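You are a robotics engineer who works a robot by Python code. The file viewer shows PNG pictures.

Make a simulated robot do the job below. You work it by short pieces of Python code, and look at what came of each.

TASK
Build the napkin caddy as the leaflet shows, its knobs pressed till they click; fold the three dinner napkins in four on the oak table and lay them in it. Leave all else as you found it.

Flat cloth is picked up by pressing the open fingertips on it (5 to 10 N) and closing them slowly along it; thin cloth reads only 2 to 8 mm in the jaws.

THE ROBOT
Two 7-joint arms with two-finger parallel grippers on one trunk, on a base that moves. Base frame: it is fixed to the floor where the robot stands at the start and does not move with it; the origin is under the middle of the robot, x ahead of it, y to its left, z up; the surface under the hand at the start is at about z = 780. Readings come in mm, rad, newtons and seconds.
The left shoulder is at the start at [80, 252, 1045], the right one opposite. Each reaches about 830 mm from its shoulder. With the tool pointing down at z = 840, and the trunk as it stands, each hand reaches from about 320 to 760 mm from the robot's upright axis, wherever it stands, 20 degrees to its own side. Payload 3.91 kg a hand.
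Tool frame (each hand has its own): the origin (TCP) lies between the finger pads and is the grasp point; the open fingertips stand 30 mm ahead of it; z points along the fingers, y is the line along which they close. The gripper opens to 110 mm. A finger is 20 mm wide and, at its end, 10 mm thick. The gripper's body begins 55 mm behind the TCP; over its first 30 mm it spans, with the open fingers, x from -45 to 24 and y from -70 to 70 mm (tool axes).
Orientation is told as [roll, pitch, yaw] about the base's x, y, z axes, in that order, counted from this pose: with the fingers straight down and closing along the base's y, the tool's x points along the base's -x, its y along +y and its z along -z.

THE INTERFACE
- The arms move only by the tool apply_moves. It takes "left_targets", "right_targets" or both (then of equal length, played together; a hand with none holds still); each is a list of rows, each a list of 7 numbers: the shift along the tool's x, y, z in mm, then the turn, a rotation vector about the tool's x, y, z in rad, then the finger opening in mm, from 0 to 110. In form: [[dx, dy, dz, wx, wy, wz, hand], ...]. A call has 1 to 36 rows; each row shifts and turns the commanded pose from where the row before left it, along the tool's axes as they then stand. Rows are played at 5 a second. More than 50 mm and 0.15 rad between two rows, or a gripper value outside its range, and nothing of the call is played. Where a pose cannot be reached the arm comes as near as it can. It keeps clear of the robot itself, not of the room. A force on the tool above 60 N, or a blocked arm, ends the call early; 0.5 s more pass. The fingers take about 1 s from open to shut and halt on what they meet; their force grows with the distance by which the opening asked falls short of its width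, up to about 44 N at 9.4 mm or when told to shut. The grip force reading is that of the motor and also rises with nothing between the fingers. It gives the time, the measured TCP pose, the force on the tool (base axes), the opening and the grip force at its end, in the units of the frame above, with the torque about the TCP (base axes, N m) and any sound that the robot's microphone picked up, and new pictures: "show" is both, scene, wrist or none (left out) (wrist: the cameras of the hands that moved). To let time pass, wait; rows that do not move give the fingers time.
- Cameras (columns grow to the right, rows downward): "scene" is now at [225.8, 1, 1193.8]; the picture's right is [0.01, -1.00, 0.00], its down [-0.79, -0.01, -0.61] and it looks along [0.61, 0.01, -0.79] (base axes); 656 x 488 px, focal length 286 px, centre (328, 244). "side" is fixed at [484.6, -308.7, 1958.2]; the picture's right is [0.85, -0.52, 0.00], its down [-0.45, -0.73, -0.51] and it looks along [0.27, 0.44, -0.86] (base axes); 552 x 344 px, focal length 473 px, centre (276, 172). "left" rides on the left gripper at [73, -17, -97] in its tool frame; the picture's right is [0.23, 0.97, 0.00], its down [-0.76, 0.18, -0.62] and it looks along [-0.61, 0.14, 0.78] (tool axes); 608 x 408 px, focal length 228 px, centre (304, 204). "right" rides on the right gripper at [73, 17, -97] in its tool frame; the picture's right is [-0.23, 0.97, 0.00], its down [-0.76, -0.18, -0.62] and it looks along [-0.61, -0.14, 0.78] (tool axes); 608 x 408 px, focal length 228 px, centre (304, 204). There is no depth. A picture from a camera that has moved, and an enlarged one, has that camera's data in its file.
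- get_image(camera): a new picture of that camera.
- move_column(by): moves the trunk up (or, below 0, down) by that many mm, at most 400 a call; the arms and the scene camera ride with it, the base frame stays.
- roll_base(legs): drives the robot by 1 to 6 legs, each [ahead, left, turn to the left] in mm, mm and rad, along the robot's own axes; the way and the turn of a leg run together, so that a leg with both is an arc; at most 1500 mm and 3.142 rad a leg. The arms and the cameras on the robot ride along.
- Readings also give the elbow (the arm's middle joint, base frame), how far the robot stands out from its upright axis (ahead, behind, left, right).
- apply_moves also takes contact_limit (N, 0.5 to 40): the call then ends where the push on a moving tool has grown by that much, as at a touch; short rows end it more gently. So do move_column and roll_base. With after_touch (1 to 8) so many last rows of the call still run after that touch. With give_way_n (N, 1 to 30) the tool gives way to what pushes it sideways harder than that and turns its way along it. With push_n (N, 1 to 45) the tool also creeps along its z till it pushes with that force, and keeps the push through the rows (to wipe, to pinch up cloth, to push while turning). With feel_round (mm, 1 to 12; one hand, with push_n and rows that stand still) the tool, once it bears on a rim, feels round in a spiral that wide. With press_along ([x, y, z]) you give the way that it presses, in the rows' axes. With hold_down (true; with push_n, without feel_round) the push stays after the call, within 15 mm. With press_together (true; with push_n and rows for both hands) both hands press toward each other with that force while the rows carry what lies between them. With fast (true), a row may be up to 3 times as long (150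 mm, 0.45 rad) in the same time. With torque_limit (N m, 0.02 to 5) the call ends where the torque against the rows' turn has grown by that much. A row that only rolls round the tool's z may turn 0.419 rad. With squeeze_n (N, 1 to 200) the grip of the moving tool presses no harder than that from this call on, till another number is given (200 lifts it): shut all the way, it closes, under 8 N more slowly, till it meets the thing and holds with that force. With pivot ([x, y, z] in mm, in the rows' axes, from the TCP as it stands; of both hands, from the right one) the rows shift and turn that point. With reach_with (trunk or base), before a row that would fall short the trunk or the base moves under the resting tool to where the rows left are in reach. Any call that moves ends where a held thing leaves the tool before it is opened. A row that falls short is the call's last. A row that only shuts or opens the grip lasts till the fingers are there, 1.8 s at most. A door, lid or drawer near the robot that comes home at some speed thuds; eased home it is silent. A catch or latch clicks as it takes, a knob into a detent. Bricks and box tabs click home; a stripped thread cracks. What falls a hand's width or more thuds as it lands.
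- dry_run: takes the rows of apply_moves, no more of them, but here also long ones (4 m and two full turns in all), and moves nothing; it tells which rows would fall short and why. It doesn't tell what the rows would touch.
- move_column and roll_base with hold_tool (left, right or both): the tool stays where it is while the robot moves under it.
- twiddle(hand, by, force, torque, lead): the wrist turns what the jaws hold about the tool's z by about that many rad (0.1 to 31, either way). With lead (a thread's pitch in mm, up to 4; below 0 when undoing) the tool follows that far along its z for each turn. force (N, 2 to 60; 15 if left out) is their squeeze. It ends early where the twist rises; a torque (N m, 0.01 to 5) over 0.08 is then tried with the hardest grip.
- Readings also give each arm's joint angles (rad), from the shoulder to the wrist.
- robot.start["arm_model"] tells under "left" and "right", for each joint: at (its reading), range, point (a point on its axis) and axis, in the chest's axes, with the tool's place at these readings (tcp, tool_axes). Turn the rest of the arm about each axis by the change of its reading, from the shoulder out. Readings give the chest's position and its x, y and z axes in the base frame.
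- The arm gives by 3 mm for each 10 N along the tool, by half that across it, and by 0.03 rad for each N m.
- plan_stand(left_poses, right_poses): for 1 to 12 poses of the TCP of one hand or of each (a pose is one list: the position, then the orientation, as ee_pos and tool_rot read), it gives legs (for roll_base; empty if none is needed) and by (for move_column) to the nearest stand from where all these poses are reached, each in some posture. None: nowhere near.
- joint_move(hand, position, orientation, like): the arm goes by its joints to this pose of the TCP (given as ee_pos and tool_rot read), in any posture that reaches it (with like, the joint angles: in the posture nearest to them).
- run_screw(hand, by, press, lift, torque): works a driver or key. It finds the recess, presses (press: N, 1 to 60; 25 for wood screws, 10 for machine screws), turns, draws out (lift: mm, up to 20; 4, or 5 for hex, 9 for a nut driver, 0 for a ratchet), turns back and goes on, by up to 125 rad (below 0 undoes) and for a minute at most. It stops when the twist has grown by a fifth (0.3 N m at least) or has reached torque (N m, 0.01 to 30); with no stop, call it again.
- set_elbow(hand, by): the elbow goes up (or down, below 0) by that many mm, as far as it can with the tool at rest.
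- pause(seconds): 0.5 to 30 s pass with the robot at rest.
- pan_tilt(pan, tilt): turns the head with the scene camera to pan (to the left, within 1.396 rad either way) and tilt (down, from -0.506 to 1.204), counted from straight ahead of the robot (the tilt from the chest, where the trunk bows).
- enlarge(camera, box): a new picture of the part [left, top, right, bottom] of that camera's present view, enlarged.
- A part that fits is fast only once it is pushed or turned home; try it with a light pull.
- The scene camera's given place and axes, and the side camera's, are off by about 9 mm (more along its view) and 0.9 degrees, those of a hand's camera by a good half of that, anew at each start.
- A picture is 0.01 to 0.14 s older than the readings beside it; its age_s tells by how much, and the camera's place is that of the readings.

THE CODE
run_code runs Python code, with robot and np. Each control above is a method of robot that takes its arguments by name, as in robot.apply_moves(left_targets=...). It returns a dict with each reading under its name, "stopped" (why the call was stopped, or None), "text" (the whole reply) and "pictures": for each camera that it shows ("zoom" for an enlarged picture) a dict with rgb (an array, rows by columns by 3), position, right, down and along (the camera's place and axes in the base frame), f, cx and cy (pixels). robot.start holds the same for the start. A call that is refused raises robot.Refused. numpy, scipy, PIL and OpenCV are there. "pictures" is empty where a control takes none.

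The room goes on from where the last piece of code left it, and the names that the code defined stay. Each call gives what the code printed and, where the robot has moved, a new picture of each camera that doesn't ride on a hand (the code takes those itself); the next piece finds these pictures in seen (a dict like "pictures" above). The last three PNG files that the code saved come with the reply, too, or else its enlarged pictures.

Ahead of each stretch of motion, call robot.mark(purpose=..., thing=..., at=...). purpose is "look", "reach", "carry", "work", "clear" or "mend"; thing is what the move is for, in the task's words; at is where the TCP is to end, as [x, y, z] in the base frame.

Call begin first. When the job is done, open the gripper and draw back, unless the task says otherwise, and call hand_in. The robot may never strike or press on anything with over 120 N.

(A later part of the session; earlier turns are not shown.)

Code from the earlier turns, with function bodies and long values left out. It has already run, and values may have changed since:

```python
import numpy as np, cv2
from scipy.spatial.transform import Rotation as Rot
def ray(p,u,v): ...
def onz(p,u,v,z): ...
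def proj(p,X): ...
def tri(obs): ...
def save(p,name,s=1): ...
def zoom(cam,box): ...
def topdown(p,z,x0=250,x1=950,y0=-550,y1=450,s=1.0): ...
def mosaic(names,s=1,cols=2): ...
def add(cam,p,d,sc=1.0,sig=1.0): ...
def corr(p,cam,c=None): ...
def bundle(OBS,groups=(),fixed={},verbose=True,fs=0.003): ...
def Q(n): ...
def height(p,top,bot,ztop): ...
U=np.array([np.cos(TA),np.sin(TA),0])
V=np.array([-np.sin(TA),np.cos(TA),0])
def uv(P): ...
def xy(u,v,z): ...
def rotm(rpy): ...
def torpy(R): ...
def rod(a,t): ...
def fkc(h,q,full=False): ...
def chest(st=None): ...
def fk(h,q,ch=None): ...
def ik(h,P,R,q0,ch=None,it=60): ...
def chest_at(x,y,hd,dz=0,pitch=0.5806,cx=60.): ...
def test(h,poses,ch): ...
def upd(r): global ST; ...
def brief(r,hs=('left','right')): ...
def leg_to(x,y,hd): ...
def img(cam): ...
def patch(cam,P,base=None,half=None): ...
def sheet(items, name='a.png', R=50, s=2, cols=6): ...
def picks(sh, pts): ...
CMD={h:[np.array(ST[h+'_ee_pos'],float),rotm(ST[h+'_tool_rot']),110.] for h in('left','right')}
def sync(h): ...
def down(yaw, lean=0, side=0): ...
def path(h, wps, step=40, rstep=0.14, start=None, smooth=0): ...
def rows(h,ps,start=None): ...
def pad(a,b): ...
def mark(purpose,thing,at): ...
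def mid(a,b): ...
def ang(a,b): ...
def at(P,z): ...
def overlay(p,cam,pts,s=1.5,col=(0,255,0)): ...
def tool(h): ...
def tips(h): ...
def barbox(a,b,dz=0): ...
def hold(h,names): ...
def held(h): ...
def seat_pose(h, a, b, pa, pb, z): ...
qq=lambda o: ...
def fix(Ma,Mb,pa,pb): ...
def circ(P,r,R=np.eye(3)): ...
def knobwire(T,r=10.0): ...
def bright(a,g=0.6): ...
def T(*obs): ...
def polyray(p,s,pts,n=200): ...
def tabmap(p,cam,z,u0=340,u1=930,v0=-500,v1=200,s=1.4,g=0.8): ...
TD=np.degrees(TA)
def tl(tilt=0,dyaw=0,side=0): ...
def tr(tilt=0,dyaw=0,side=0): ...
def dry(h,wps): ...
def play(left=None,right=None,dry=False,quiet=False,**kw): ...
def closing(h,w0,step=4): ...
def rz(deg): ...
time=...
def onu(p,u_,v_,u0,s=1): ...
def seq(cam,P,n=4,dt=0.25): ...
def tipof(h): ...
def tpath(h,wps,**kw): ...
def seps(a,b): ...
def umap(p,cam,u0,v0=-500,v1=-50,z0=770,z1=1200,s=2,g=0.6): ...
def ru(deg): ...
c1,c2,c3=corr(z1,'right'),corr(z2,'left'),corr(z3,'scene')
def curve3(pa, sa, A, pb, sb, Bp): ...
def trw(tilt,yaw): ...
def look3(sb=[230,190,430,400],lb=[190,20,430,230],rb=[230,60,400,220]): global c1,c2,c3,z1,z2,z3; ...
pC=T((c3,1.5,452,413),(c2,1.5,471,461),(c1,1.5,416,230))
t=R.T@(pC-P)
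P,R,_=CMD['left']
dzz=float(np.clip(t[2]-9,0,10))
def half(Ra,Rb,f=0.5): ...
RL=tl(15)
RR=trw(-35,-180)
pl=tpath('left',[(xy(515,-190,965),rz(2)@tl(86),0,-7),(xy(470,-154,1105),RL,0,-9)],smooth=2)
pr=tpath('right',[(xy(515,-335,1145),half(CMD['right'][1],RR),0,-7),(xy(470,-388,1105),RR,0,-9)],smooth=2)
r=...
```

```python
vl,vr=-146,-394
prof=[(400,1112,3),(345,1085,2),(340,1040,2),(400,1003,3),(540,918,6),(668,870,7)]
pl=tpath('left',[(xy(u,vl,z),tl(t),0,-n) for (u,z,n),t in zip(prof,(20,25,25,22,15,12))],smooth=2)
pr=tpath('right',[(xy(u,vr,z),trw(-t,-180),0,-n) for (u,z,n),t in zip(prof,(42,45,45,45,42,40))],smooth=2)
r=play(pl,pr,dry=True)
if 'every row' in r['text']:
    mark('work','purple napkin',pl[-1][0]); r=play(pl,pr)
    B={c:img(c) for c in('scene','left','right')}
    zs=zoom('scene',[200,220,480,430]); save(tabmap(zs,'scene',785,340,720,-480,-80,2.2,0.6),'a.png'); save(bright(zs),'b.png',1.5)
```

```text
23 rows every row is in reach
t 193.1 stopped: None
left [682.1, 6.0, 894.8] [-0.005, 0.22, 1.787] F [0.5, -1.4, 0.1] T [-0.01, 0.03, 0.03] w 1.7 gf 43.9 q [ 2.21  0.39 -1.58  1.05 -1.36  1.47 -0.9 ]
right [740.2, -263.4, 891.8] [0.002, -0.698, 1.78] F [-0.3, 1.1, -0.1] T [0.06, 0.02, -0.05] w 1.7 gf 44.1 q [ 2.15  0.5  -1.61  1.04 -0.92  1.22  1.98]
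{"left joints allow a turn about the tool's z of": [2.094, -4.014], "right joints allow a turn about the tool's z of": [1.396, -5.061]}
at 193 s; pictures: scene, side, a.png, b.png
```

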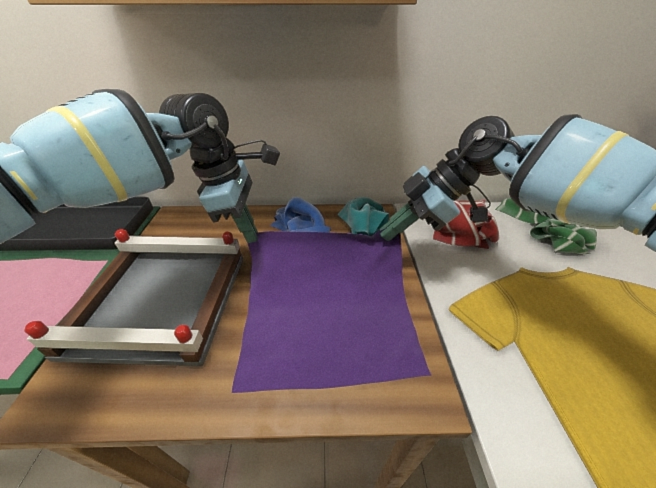

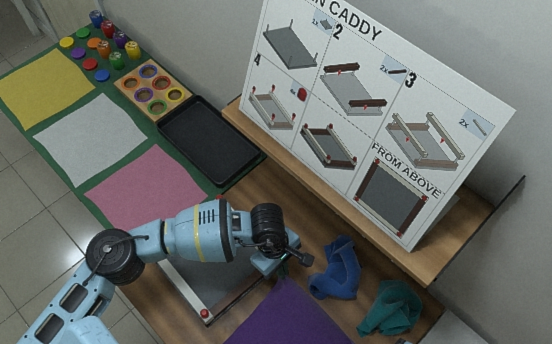

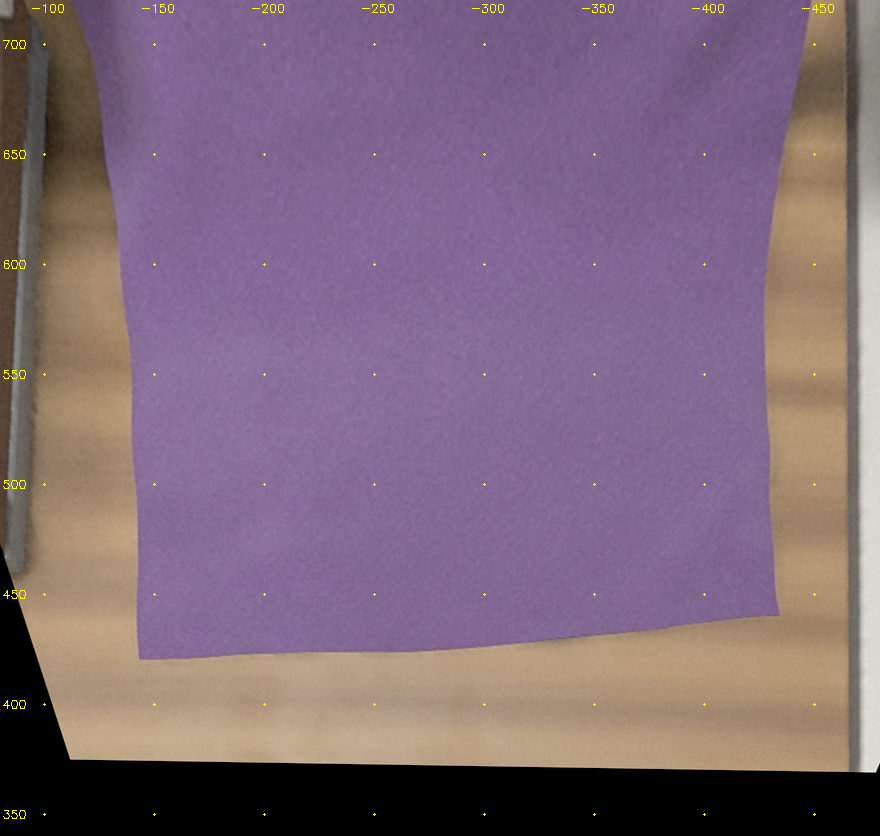

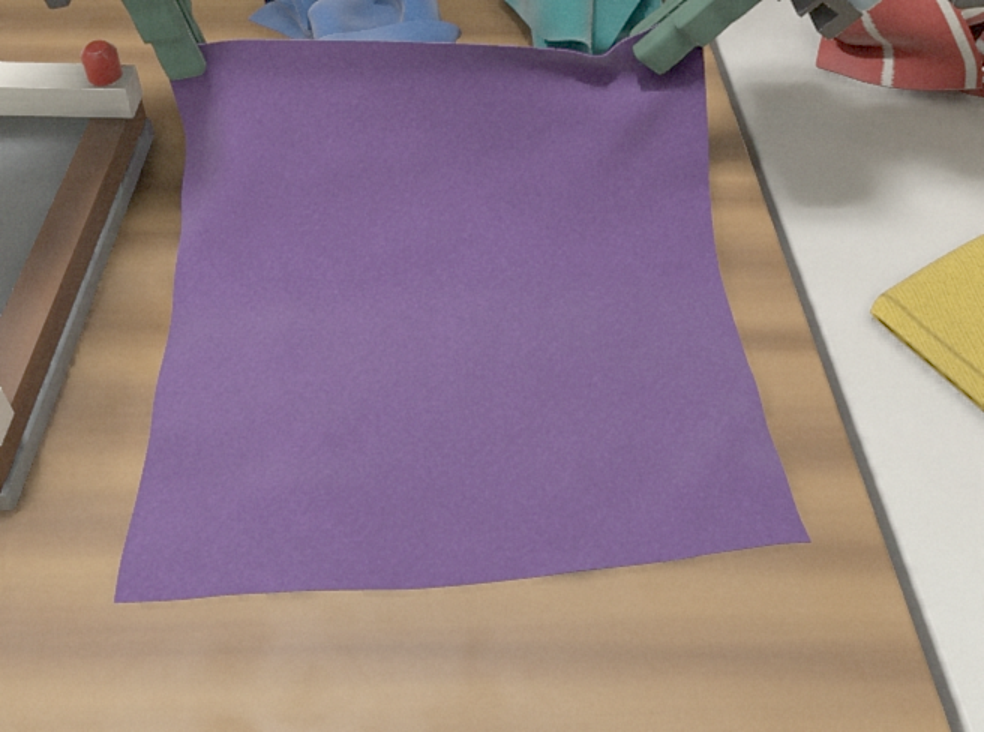

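```python
def foldpaths(Dl,Dr,ol,orr,lean=28,tL=(12,10),tR=(40,32),Rf=None,hl=143,zend=795):
    Rf=Rf or (lambda t:trw(-t,-180))
    e=(Dr-Dl)/np.linalg.norm(Dr-Dl); n=np.array([-e[1],e[0],0])   # e: along the edge to the right, n: ahead
    yaw=np.degrees(np.arctan2(n@V,n@U))
    Tl=Dl+n*ol[0]+e*ol[1]; Tr=Dr+n*orr[0]-e*orr[1]
    wl=[];wr=[]
    for f,z,ln,nr in((1.0,893,0,5),(0.5,843,0.6,4),(0.0,zend,1,5)):
        tl_=tL[0]+(tL[1]-tL[0])*ln; tr_=tR[0]+(tR[1]-tR[0])*ln
        wl.append((at(Tl+n*f*(hl-ol[0]),z),rz(yaw)@ru(lean*ln)@tl(tl_),0,-nr)); wr.append((at(Tr+n*f*(hl-orr[0]),z),rz(yaw)@ru(lean*ln)@Rf(tr_),0,-nr))
    return tpath('left',wl,smooth=1),tpath('right',wr,smooth=1)
Dl,Dr=xy(421,-143,785),xy(441,-434,785)
for lean in(28,22,15):
    pl,pr=foldpaths(Dl,Dr,(16,12),(17,33),lean=lean,zend=798)
    r=play(pl,pr,dry=True)
    if 'every row' in r['text']: break
print(lean,seps(pl,pr))
if 'every row' in r['text']:
    mark('work','purple napkin',pl[-1][0]); r=play(pl,pr)
    B={c:img(c) for c in('scene','left','right')}
    zs=zoom('scene',[200,270,470,430]); save(bright(zs),'a.png',1.8); save(bright(B['left']),'b.png',1.3); save(bright(B['right']),'c.png',1.3)
```

```text
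14 rows every row is in reach
28 [248. 247. 247. 247. 247. 247. 247. 247. 247. 247. 247. 247. 247. 247.]
t 196.3 stopped: None
left [445.7, -56.9, 820.2] [-0.494, 0.155, 1.772] F [0.5, -0.6, 0.0] T [-0.01, 0.08, -0.01] w 1.7 gf 44.1 q [ 2.16  0.76 -1.83  2.46 -2.29  1.36  0.28]
right [523.1, -313.4, 820.4] [-0.555, -0.489, 2.136] F [-0.3, 0.0, 0.0] T [0.05, 0.05, 0.0] w 1.7 gf 43.8 q [ 2.14  1.04 -1.87  2.34 -2.12  0.68  2.85]
{"left joints allow a turn about the tool's z of": [3.84, -3.491], "right joints allow a turn about the tool's z of": [0.175, -6.283]}
at 196 s; pictures: scene, side, a.png, b.png, c.png
```

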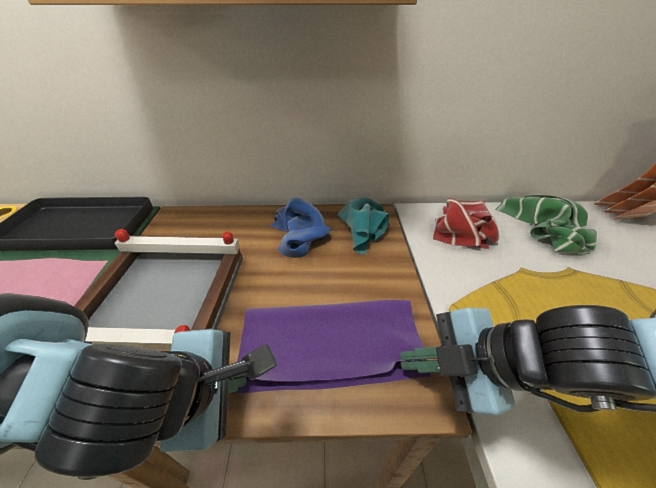

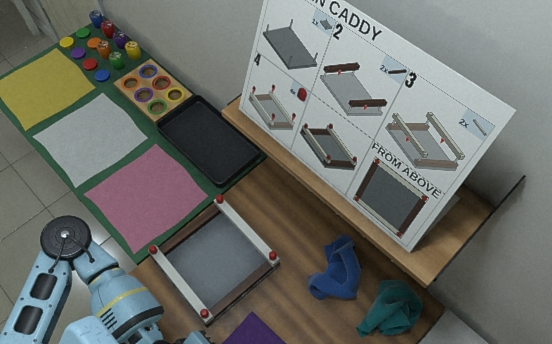

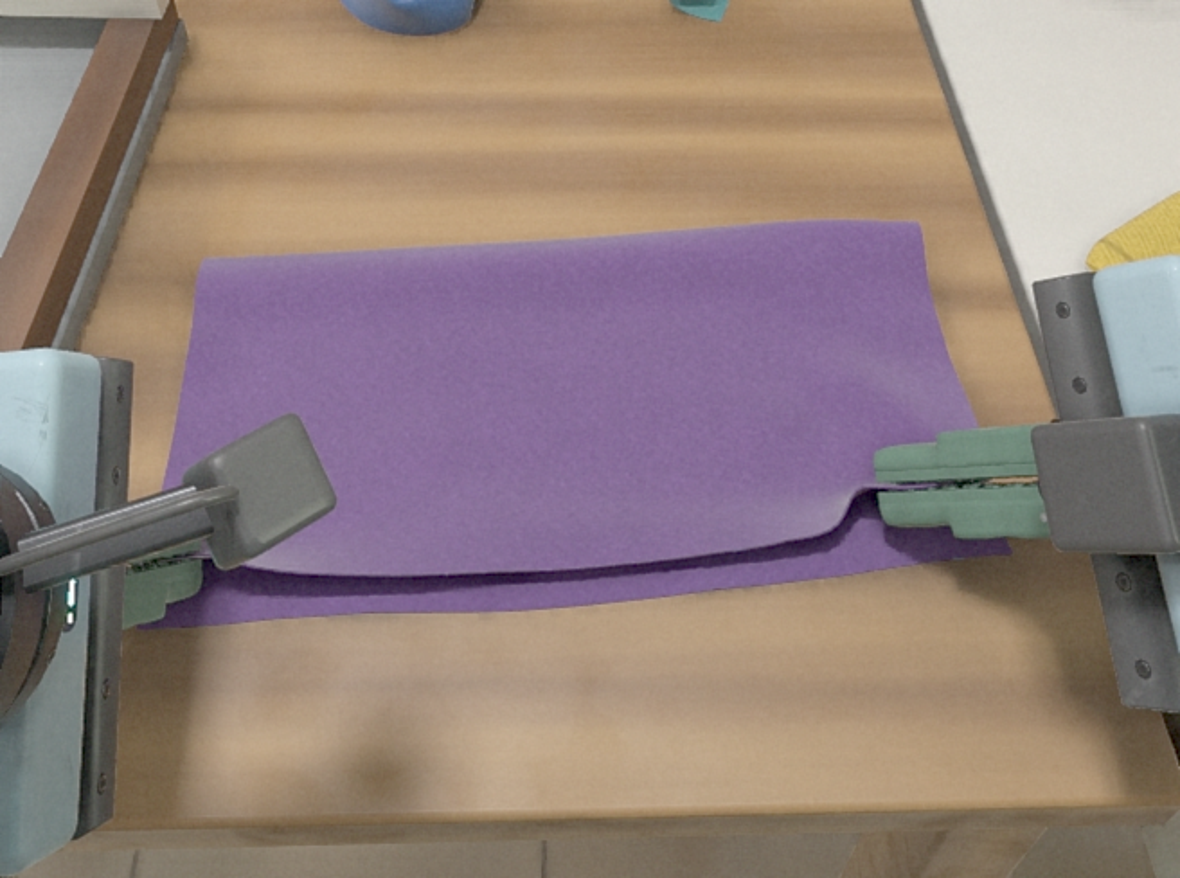

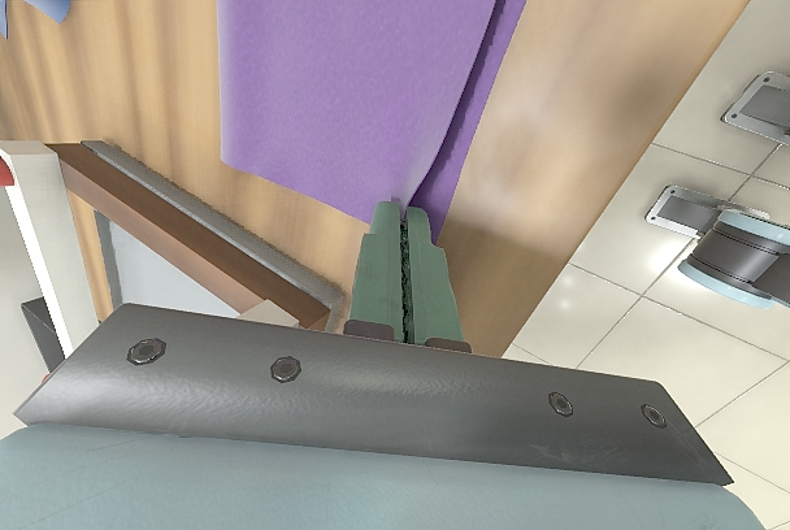

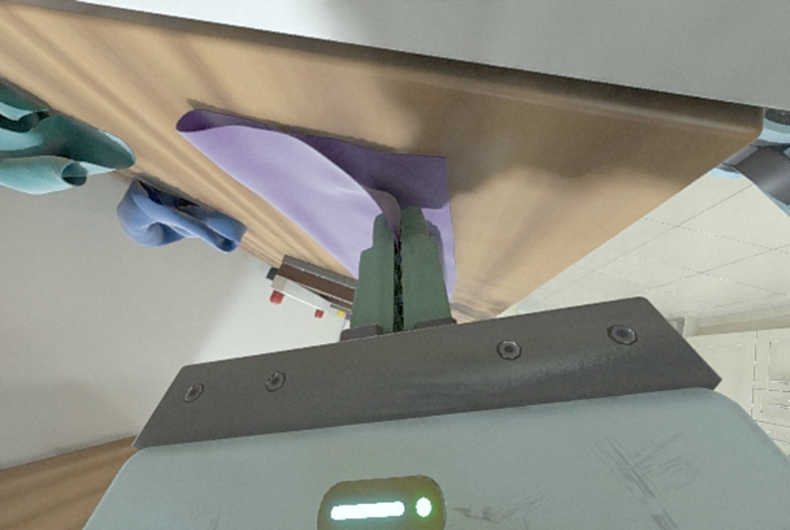

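```python
def shift(h,d,g=None,n=2): return (CMD[h][0]+d,None,g,-n)
r=play(path('left',[shift('left',-9*U,0)]),path('right',[shift('right',-9*U,0)]),quiet=True)
mark('clear','purple napkin',CMD['left'][0]-60*CMD['left'][1][:,2])
def off(h,w=22,back=40,up=50):
    P,R,_=CMD[h]; return path(h,[(P+[0,0,2],None,w,-2),(P+[0,0,2]-back*R[:,2],None,w,-2),(P+[0,0,up]-(back+10)*R[:,2],None,w,-2)])
pl,pr=off('left'),off('right')
r=play(pl,pr,dry=True)
if 'every row' in r['text']:
    r=play(pl,pr)
    B={c:img(c) for c in('scene','left','right')}
    zs=zoom('scene',[200,270,470,430]); save(bright(zs),'a.png',1.8); save(tabmap(zs,'scene',788,380,630,-470,-100,2.6,0.6),'b.png'); save(bright(B['right']),'c.png',1.3)
```

```text
6 rows left hand would fall short: row 3, 4, 5, 6 (row 3: joint 4 at its end (1 is at the shoulder); short by 11.0 mm and 0.0 rad; the last pose is in reach with the trunk moved by 100.0 mm; with reach_with the robot looks for a place from which the rows are in reach)
at 197 s; pictures: scene, side
```

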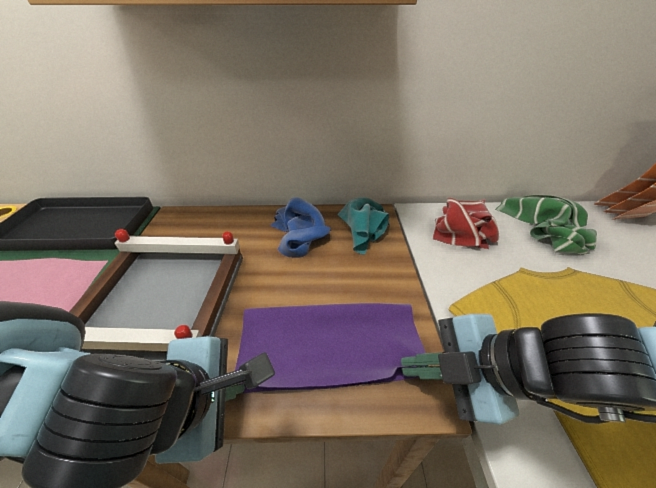

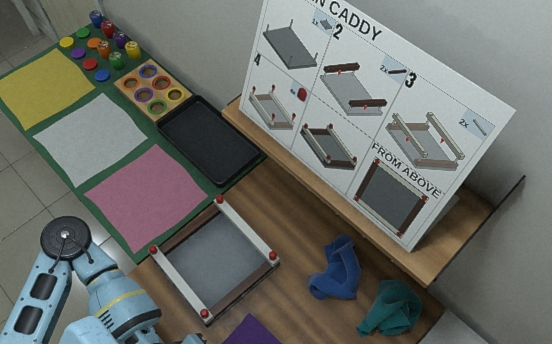

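```python
t0=tipof('left')
pl=tpath('left',[(t0+[0,0,2],None,22,-2),(t0-7*U+22*V+[0,0,16],ru(20)@tl(10),22,-2),(t0+25*V+[0,0,85],ru(5)@tl(8),22,-2)])
pr=off('right')
r=play(pl,pr,dry=True)
if 'every row' in r['text']:
    r=play(pl,pr)
    B={c:img(c) for c in('scene','left','right')}
    zs=zoom('scene',[200,270,470,430]); save(bright(zs),'a.png',1.8); save(tabmap(zs,'scene',788,380,630,-470,-100,2.6,0.6),'b.png'); save(bright(B['right']),'c.png',1.3)
```

```text
6 rows every row is in reach
t 198.9 stopped: None
left [442.4, -31.3, 908.7] [-0.092, 0.145, 1.773] F [0.0, -0.1, -0.3] T [0.01, 0.0, 0.01] w 21.8 gf 0.0 q [ 2.4   0.84 -1.68  2.24 -1.46  1.37 -0.16]
right [502.4, -346.0, 907.6] [-0.559, -0.487, 2.135] F [-0.1, -0.2, 0.1] T [0.0, 0.0, -0.03] w 21.8 gf 0.0 q [ 2.35  1.21 -1.77  2.48 -1.77  0.81  2.71]
{"left joints allow a turn about the tool's z of": [2.793, -3.142], "right joints allow a turn about the tool's z of": [0.175, -5.76]}
at 199 s; pictures: scene, side, a.png, b.png, c.png
```

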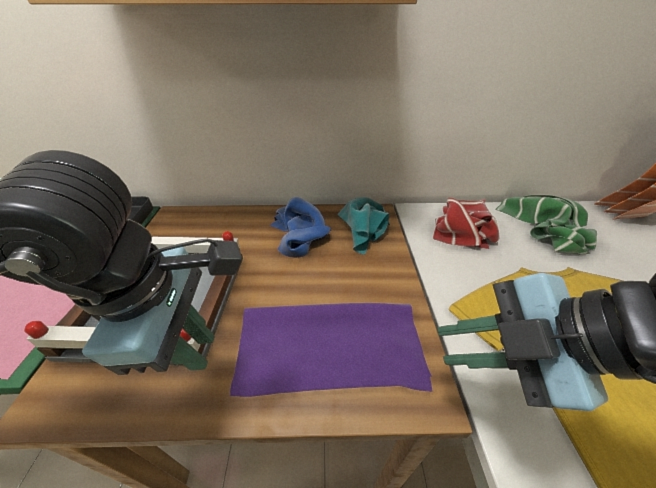

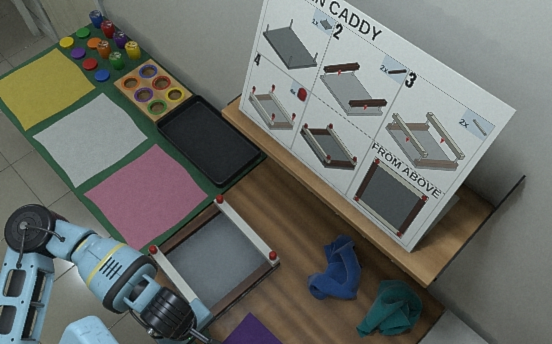

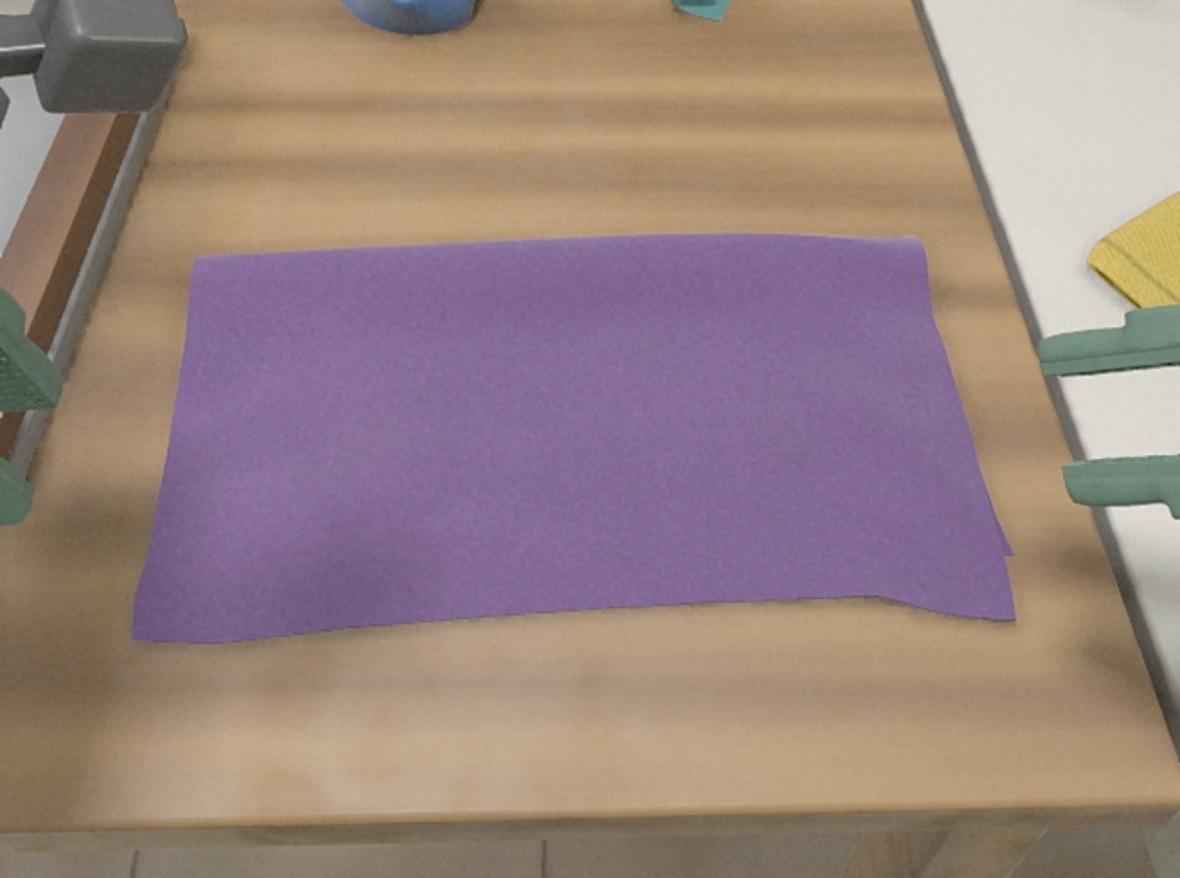

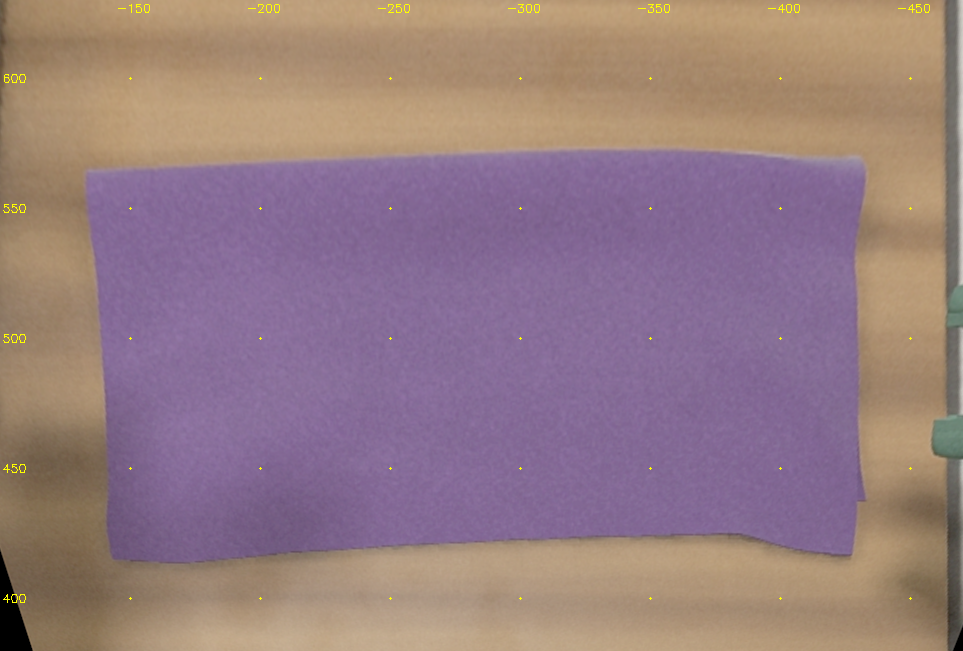

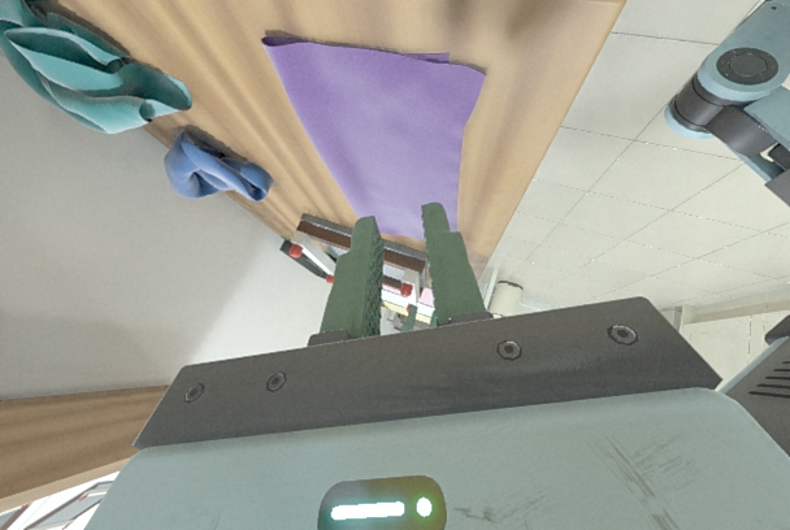

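```python
def rv(deg): return Rot.from_rotvec(U*np.radians(deg)).as_matrix()   # >0: fingers point left (+v)
print(uv((rv(20)@tl(0))[:,2]))
def farL(lean=0,yaw=0,side=0): return rz(yaw)@rv(side)@ru(lean)@down(TD+180)
def nearR(lean=30,yaw=0,side=0): return rz(yaw)@rv(side)@ru(lean)@down(TD-180)
def dry2(wl,wr,sh=np.zeros(3),step=150,rstep=0.5):
    a=[];b=[];sl=list(CMD['left']);sr=list(CMD['right'])
    sl[0]=sl[0]+30*sl[1][:,2]; sr[0]=sr[0]+30*sr[1][:,2]; ends=[]
    for (Pl,Rl),(Pr,Rr) in zip(wl,wr):
        n=max(len(path('left',[(Pl+sh,Rl,30)],step,rstep,start=sl)),len(path('right',[(Pr+sh,Rr,30)],step,rstep,start=sr)))
        a+=path('left',[(Pl+sh,Rl,30,-n)],9999,9,start=sl)[:0]
        for k in range(1,n+1):
            f=k/n
            a.append([sl[0]+(Pl+sh-sl[0])*f,half(sl[1],Rl,f),30]); b.append([sr[0]+(Pr+sh-sr[0])*f,half(sr[1],Rr,f),30])
        sl=list(a[-1]); sr=list(b[-1]); ends.append(len(a))
    cv=lambda ps:[[p-30*R[:,2],R,g] for p,R,g in ps]
    r=robot.dry_run(left_targets=rows('left',cv(a)),right_targets=rows('right',cv(b))); print(ends,r['text'].replace('\n',' | ')[:900])
for du,dv in((0,0),(0,-100),(0,-145),(0,-200)):
  for ln in(30,):
    print('stand shift',du,-dv,'lean',ln)
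    wl=[(xy(560,-200,880),farL(0,-20)),(xy(550,-281,787),farL()),(xy(550,-281,940),farL()),(xy(643,-140,810),farL()),(xy(643,-30,870),farL()),(xy(643,100,820),farL())]
    wr=[(xy(430,-380,880),nearR(ln,-10)),(xy(442,-286,787),nearR(ln)),(xy(442,-286,940),nearR(ln)),(xy(535,-145,810),nearR(ln)),(xy(535,-35,870),nearR(ln)),(xy(535,100,820),nearR(ln))]
    dry2(wl,wr,du*U+dv*V)
```

```text
[ 0.     0.342 -0.94 ]
stand shift 0 0 lean 30
[3, 4, 6, 8, 9, 10] right hand would fall short: row 9, 10 (row 9: the arm would meet the robot's body; short by 84.0 mm and 0.0 rad; no clear posture reaches the last pose from here; it does with the base 0.0 mm ahead and 300.0 to the left and the trunk moved by -150.0; with reach_with the robot looks for a place from which the rows are in reach)
stand shift 0 100 lean 30
[3, 4, 6, 8, 9, 10] right hand would fall short: row 3, 10 (row 3: joint 4 at its end (1 is at the shoulder); short by 4.0 mm and 0.122 rad; no clear posture reaches the last pose from here; it does with the base 141.0 mm ahead and 141.0 to the left; with reach_with the robot looks for a place from which the rows are in reach)
stand shift 0 145 lean 30
[3, 4, 6, 8, 9, 10] left hand would fall short: row 4, 5, 6, 7 (row 4: the arm would meet the robot's body; short by 21.0 mm and 0.052 rad; another posture of the arm reaches the last pose; with reach_with the robot looks for a place from which the rows are in reach) | right hand would fall short: row 3, 4, 10 (row 3: joint 4 at its end (1 is at the shoulder); short by 14.0 mm and 0.244 rad; no clear posture reaches the last pose from here; it does with the base 71.0 mm ahead and 71.0 to the left and the trunk moved by 150.0; with reach_with the robot looks for a place from which the rows are in reach)
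stand shift 0 200 lean 30
[3, 4, 6, 8, 9, 10] left hand would fall short: row 3, 4, 5, 6, 7, 8 (row 3: the arm would meet the robot's body; short by 9.0 mm and 0.035 rad; another posture of the arm reaches the last pose; with reach_with the robot looks for a place from which the rows are in reach) | right hand would fall short: row 3, 4, 5, 10 (row 3: joint 4 at its end (1 is at the shoulder); short by 21.0 mm and 0.227 rad; no clear posture reaches the last pose from here; it does with the base 0.0 mm ahead and 100.0 to the left and the trunk moved by -150.0; with reach_with the robot looks for a place from which the rows are in reach)
at 199 s; pictures: scene, side
```

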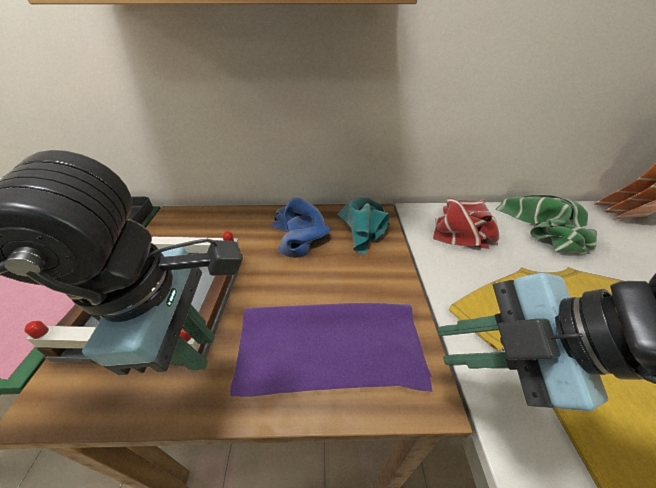

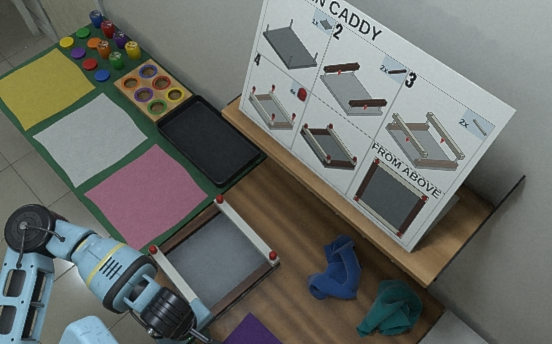

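```python
sync('left'); sync('right'); CMD['left'][2]=CMD['right'][2]=22
yw=2.0; pF=xy(548,-281.5,787); pN=xy(450,-285,791)+[0,0,0]
oR=-3*V-1*U; oL=-2*V
pl=tpath('left',[(xy(520,-215,885),farL(0,-35),36,-8),(at(pF+oL,815),farL(0,yw),36,-6)],smooth=2)
pr=tpath('right',[(xy(430,-375,880),nearR(30,-35,10),36,-8),(at(pN+oR,819)-6*U,nearR(30,yw),36,-6)],smooth=2)
r=play(pl,pr,dry=True)
if 'every row' in r['text']:
    mark('reach','purple napkin',pl[-1][0]); r=play(pl,pr)
    B={c:img(c) for c in('scene','left','right')}
    line=np.array([xy(424,-286,788),xy(566,-281,792)])
    save(bright(overlay(B['left'],'left',tips('left')+[line])),'a.png'); save(bright(overlay(B['right'],'right',tips('right')+[line])),'b.png'); save(bright(overlay(zoom('scene',[200,270,470,430]),'scene',tips('left')+tips('right')+[line])),'c.png')
```

```text
15 rows every row is in reach
t 202.3 stopped: None
left [596.2, -161.0, 844.2] [-0.003, -0.007, -2.89] F [0.0, 0.2, 0.2] T [-0.04, 0.0, 0.0] w 35.7 gf 0.0 q [ 2.3   0.14 -1.82  1.39 -1.38  1.39  1.26]
right [479.0, -192.2, 844.6] [0.005, 0.524, -2.887] F [-0.3, -0.5, 0.1] T [0.05, -0.01, 0.01] w 35.7 gf 0.0 q [ 2.49  0.17 -1.97  2.2  -1.99  1.32  2.07]
{"left joints allow a turn about the tool's z of": [4.189, -1.745], "right joints allow a turn about the tool's z of": [1.396, -3.491]}
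at 202 s; pictures: scene, side, a.png, b.png, c.png
```

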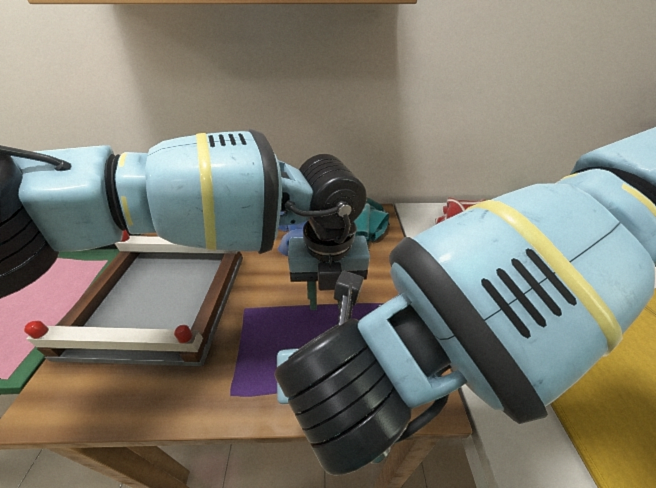

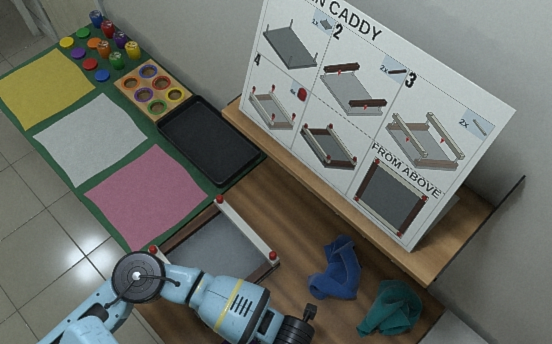

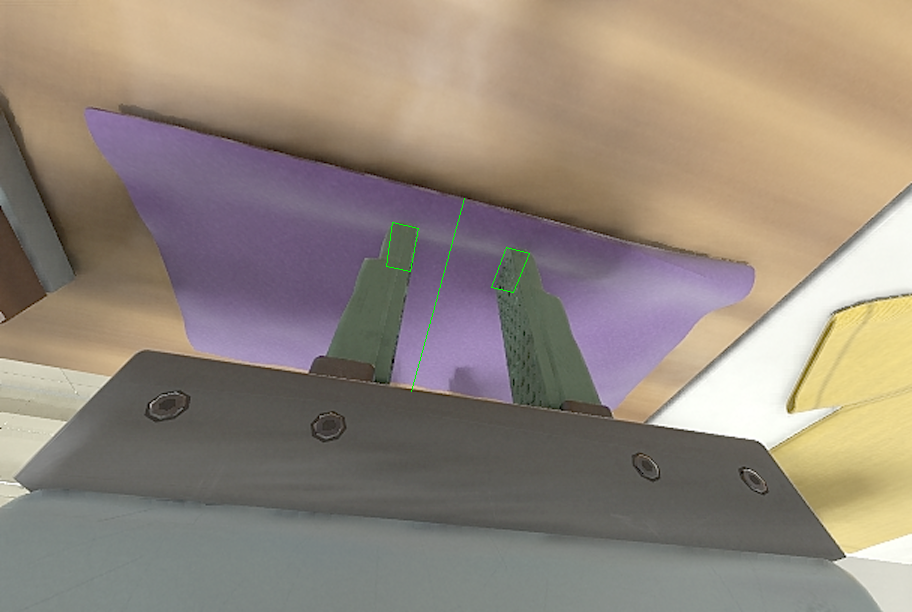

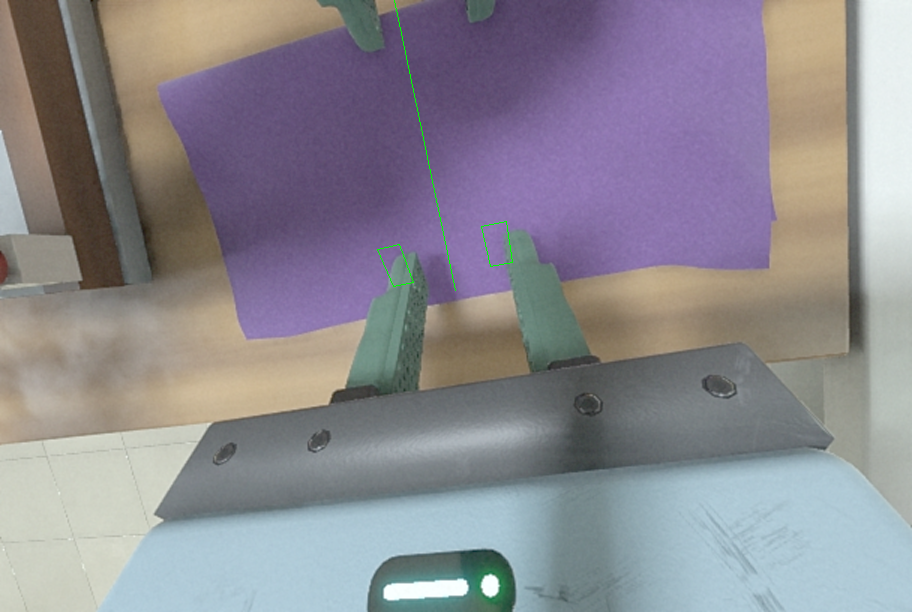

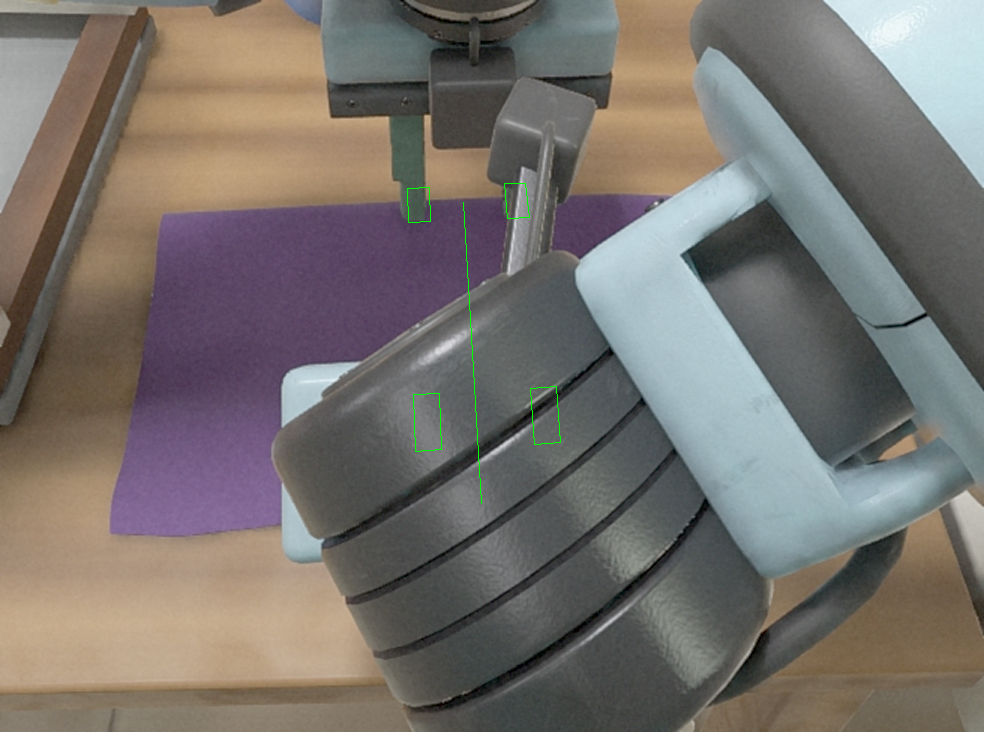

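```python
cR,cL=corr(B['right'],'right'),corr(B['left'],'left')
a,b=onz(cR,247/1.5,337/1.5,786),onz(cR,770/1.5,268/1.5,786); P,R=tool('right'); fR=P+R@[-4.7,4.7,30]
print('near',uv(a).round(),uv(b).round(),uv((a+b)/2).round(1),'fingers',uv(fR).round(1))
dR=((a+b)/2-fR)@V
a,b=onz(cL,85/1.5,108/1.5,792),onz(cL,755/1.5,275/1.5,792); P,R=tool('left'); fL=P+R@[-1,0,30]
print('far',uv(a).round(),uv(b).round(),uv((a+b)/2).round(1),'fingers',uv(fL).round(1))
dL=((a+b)/2-fL)@V; print(dL,dR)
dL=float(np.clip(dL,-6,6)); dR=float(np.clip(dR+1,-6,6))
tl0,tr0=tipof('left')+dL*V,tipof('right')+dR*V+6*U
mark('work','purple napkin',at(tl0,816))
r=play(tpath('left',[(at(tl0,797),None,36,-1)]),tpath('right',[(at(tr0,801),None,36,-1)]),quiet=True)
r=play(tpath('left',[(at(tl0,782),None,36,-3)]),tpath('right',[(at(tr0,786),None,36,-3)]),contact_limit=4)
```

```text
near [ 416. -159.  786.] [ 411. -439.  786.] [ 413.5 -298.9  786. ] fingers [ 438.9 -293.1  816.3]
far [ 560. -137.  792.] [ 569. -432.  792.] [ 564.4 -284.4  792. ] fingers [ 547.7 -282.8  814.2]
-1.529366337715815 -5.763421110092497
t 204.5 stopped: stopped in row 3 (left hand): the force on the tool changed by as much as was asked; the commanded pose now lies on the row's line, as far along as the tool got
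left [596.2, -163.1, 814.1] [-0.002, -0.007, -2.892] F [0.0, 0.0, 0.7] T [0.01, -0.01, -0.01] w 35.4 gf 0.0 q [ 2.25  0.13 -1.84  1.38 -1.42  1.34  1.26]
right [486.1, -195.1, 813.3] [0.004, 0.524, -2.892] F [0.3, -0.2, 1.3] T [0.02, 0.03, 0.0] w 35.7 gf 0.1 q [ 2.43  0.16 -2.04  2.17 -2.08  1.29  2.09]
{"left joints allow a turn about the tool's z of": [4.189, -1.745], "right joints allow a turn about the tool's z of": [1.571, -2.793], 'stopped in row 3 (left hand)': "the force on the tool changed by as much as was asked; the commanded pose now lies on the row's line, as far along as the tool got"}
at 205 s; pictures: scene, side
```

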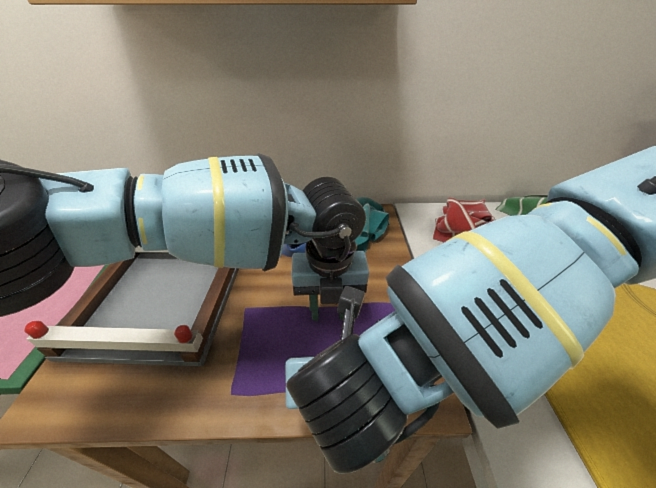

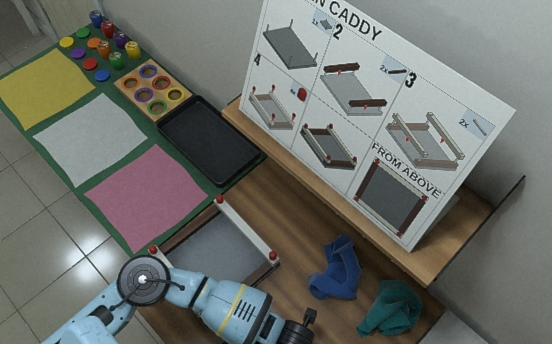

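```python
r=play(closing('left',36,8),closing('right',36,8),push_n=7)
B={c:img(c) for c in('scene','left','right')}
save(bright(B['left']),'a.png',1.5); save(bright(B['right']),'b.png',1.5); save(bright(zoom('right',[220,60,400,230])),'c.png',1.5)
```

```text
t 211.7 stopped: None
left [594.8, -163.3, 813.9] [0.003, 0.004, -2.892] F [0.2, -0.6, 7.3] T [-0.08, 0.01, 0.0] w 3.4 gf 6.6 q [ 2.25  0.14 -1.84  1.4  -1.43  1.33  1.27]
right [488.1, -194.5, 813.0] [-0.002, 0.531, -2.896] F [-0.1, 1.0, 8.2] T [0.08, -0.06, 0.0] w 2.0 gf 43.9 q [ 2.42  0.17 -2.04  2.17 -2.1   1.3   2.1 ]
{'left_mean force': [0.08, -0.77, 7.07], 'right_mean force': [-0.17, 0.67, 7.5], "left joints allow a turn about the tool's z of": [4.189, -1.745], "right joints allow a turn about the tool's z of": [1.571, -2.793]}
at 212 s; pictures: scene, side, a.png, b.png, c.png
```

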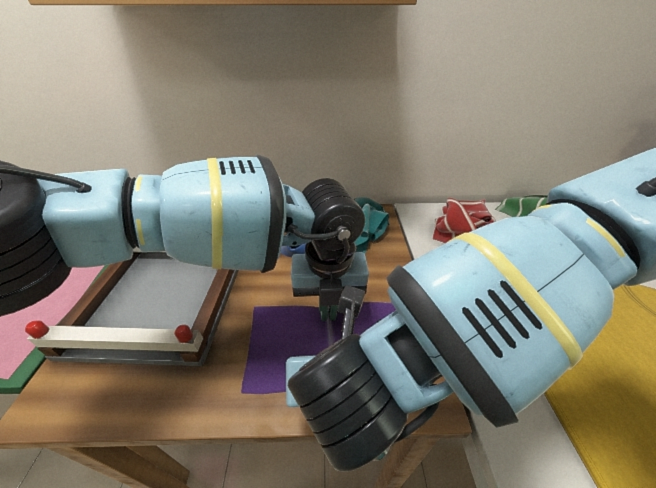

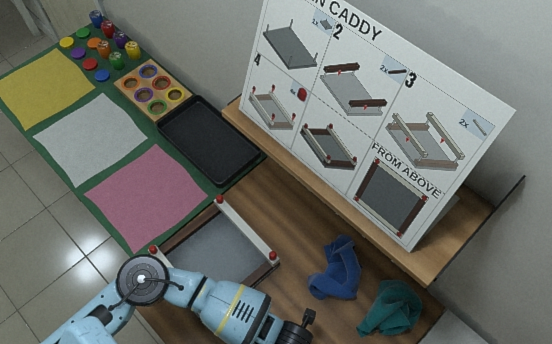

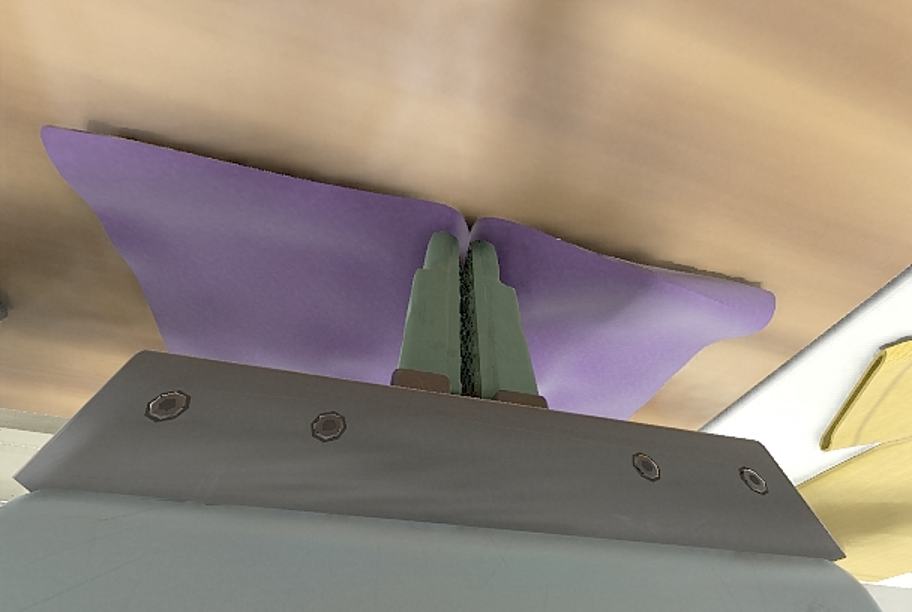

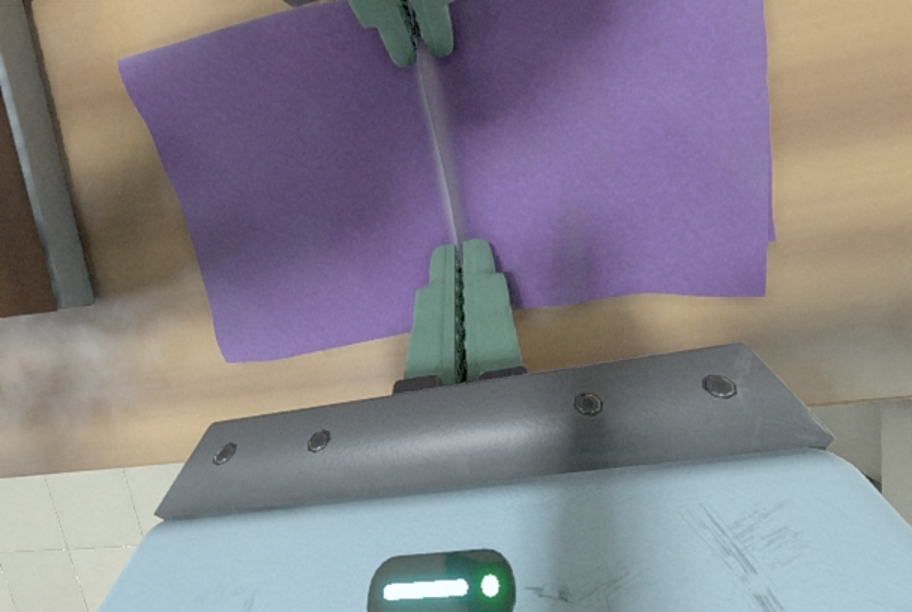

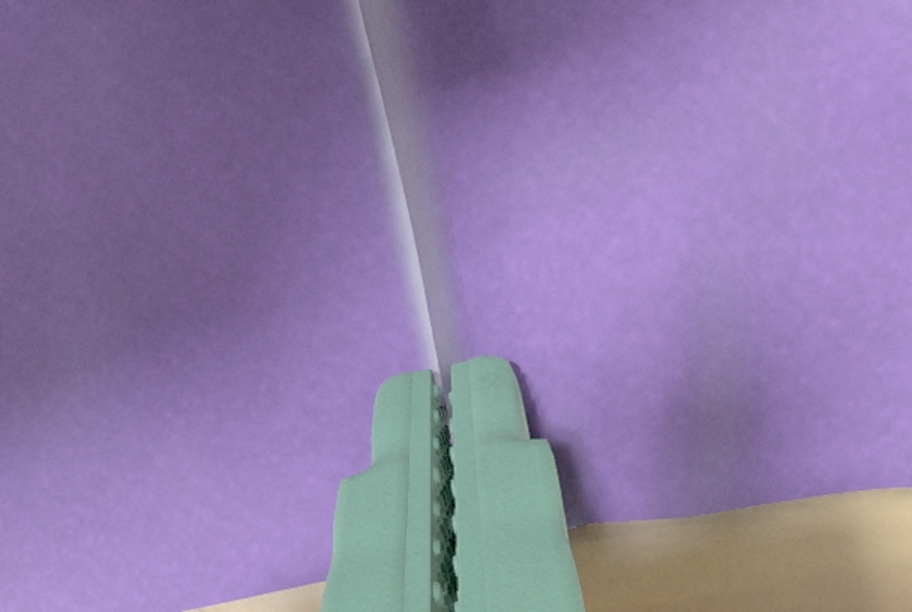

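```python
tl0,tr0=tipof('left'),tipof('right')
mark('work','purple napkin',at(tl0,970))
r=play(tpath('left',[(None,None,0,-1),(tl0+[0,0,25],None,0,-2),(tl0+[0,0,158]+30*U,None,0,-5)],smooth=1),tpath('right',[(None,None,0,-1),(tr0+[0,0,25],None,0,-2),(tr0+[0,0,158]+30*U,None,0,-5)],smooth=1))
time.sleep(0.7)
B={c:img(c) for c in('scene','left','right')}
save(bright(B['left']),'a.png',1.5); save(bright(B['right']),'b.png',1.5); save(bright(zoom('scene',[220,200,440,420])),'c.png',1.5)
```

```text
t 213.8 stopped: None
left [625.5, -156.6, 968.2] [0.0, -0.005, -2.896] F [-0.2, -0.1, -0.2] T [0.01, -0.01, 0.0] w 3.4 gf 6.1 q [ 2.44  0.09 -1.69  1.17 -1.26  1.61  1.11]
right [517.8, -189.2, 967.7] [-0.002, 0.522, -2.89] F [0.7, 0.2, -0.3] T [-0.01, 0.06, -0.01] w 2.0 gf 43.9 q [ 2.65  0.3  -1.77  2.07 -1.69  1.38  1.75]
{"left joints allow a turn about the tool's z of": [4.014, -1.92], "right joints allow a turn about the tool's z of": [1.222, -4.712]}
at 215 s; pictures: scene, side, a.png, b.png, c.png
```

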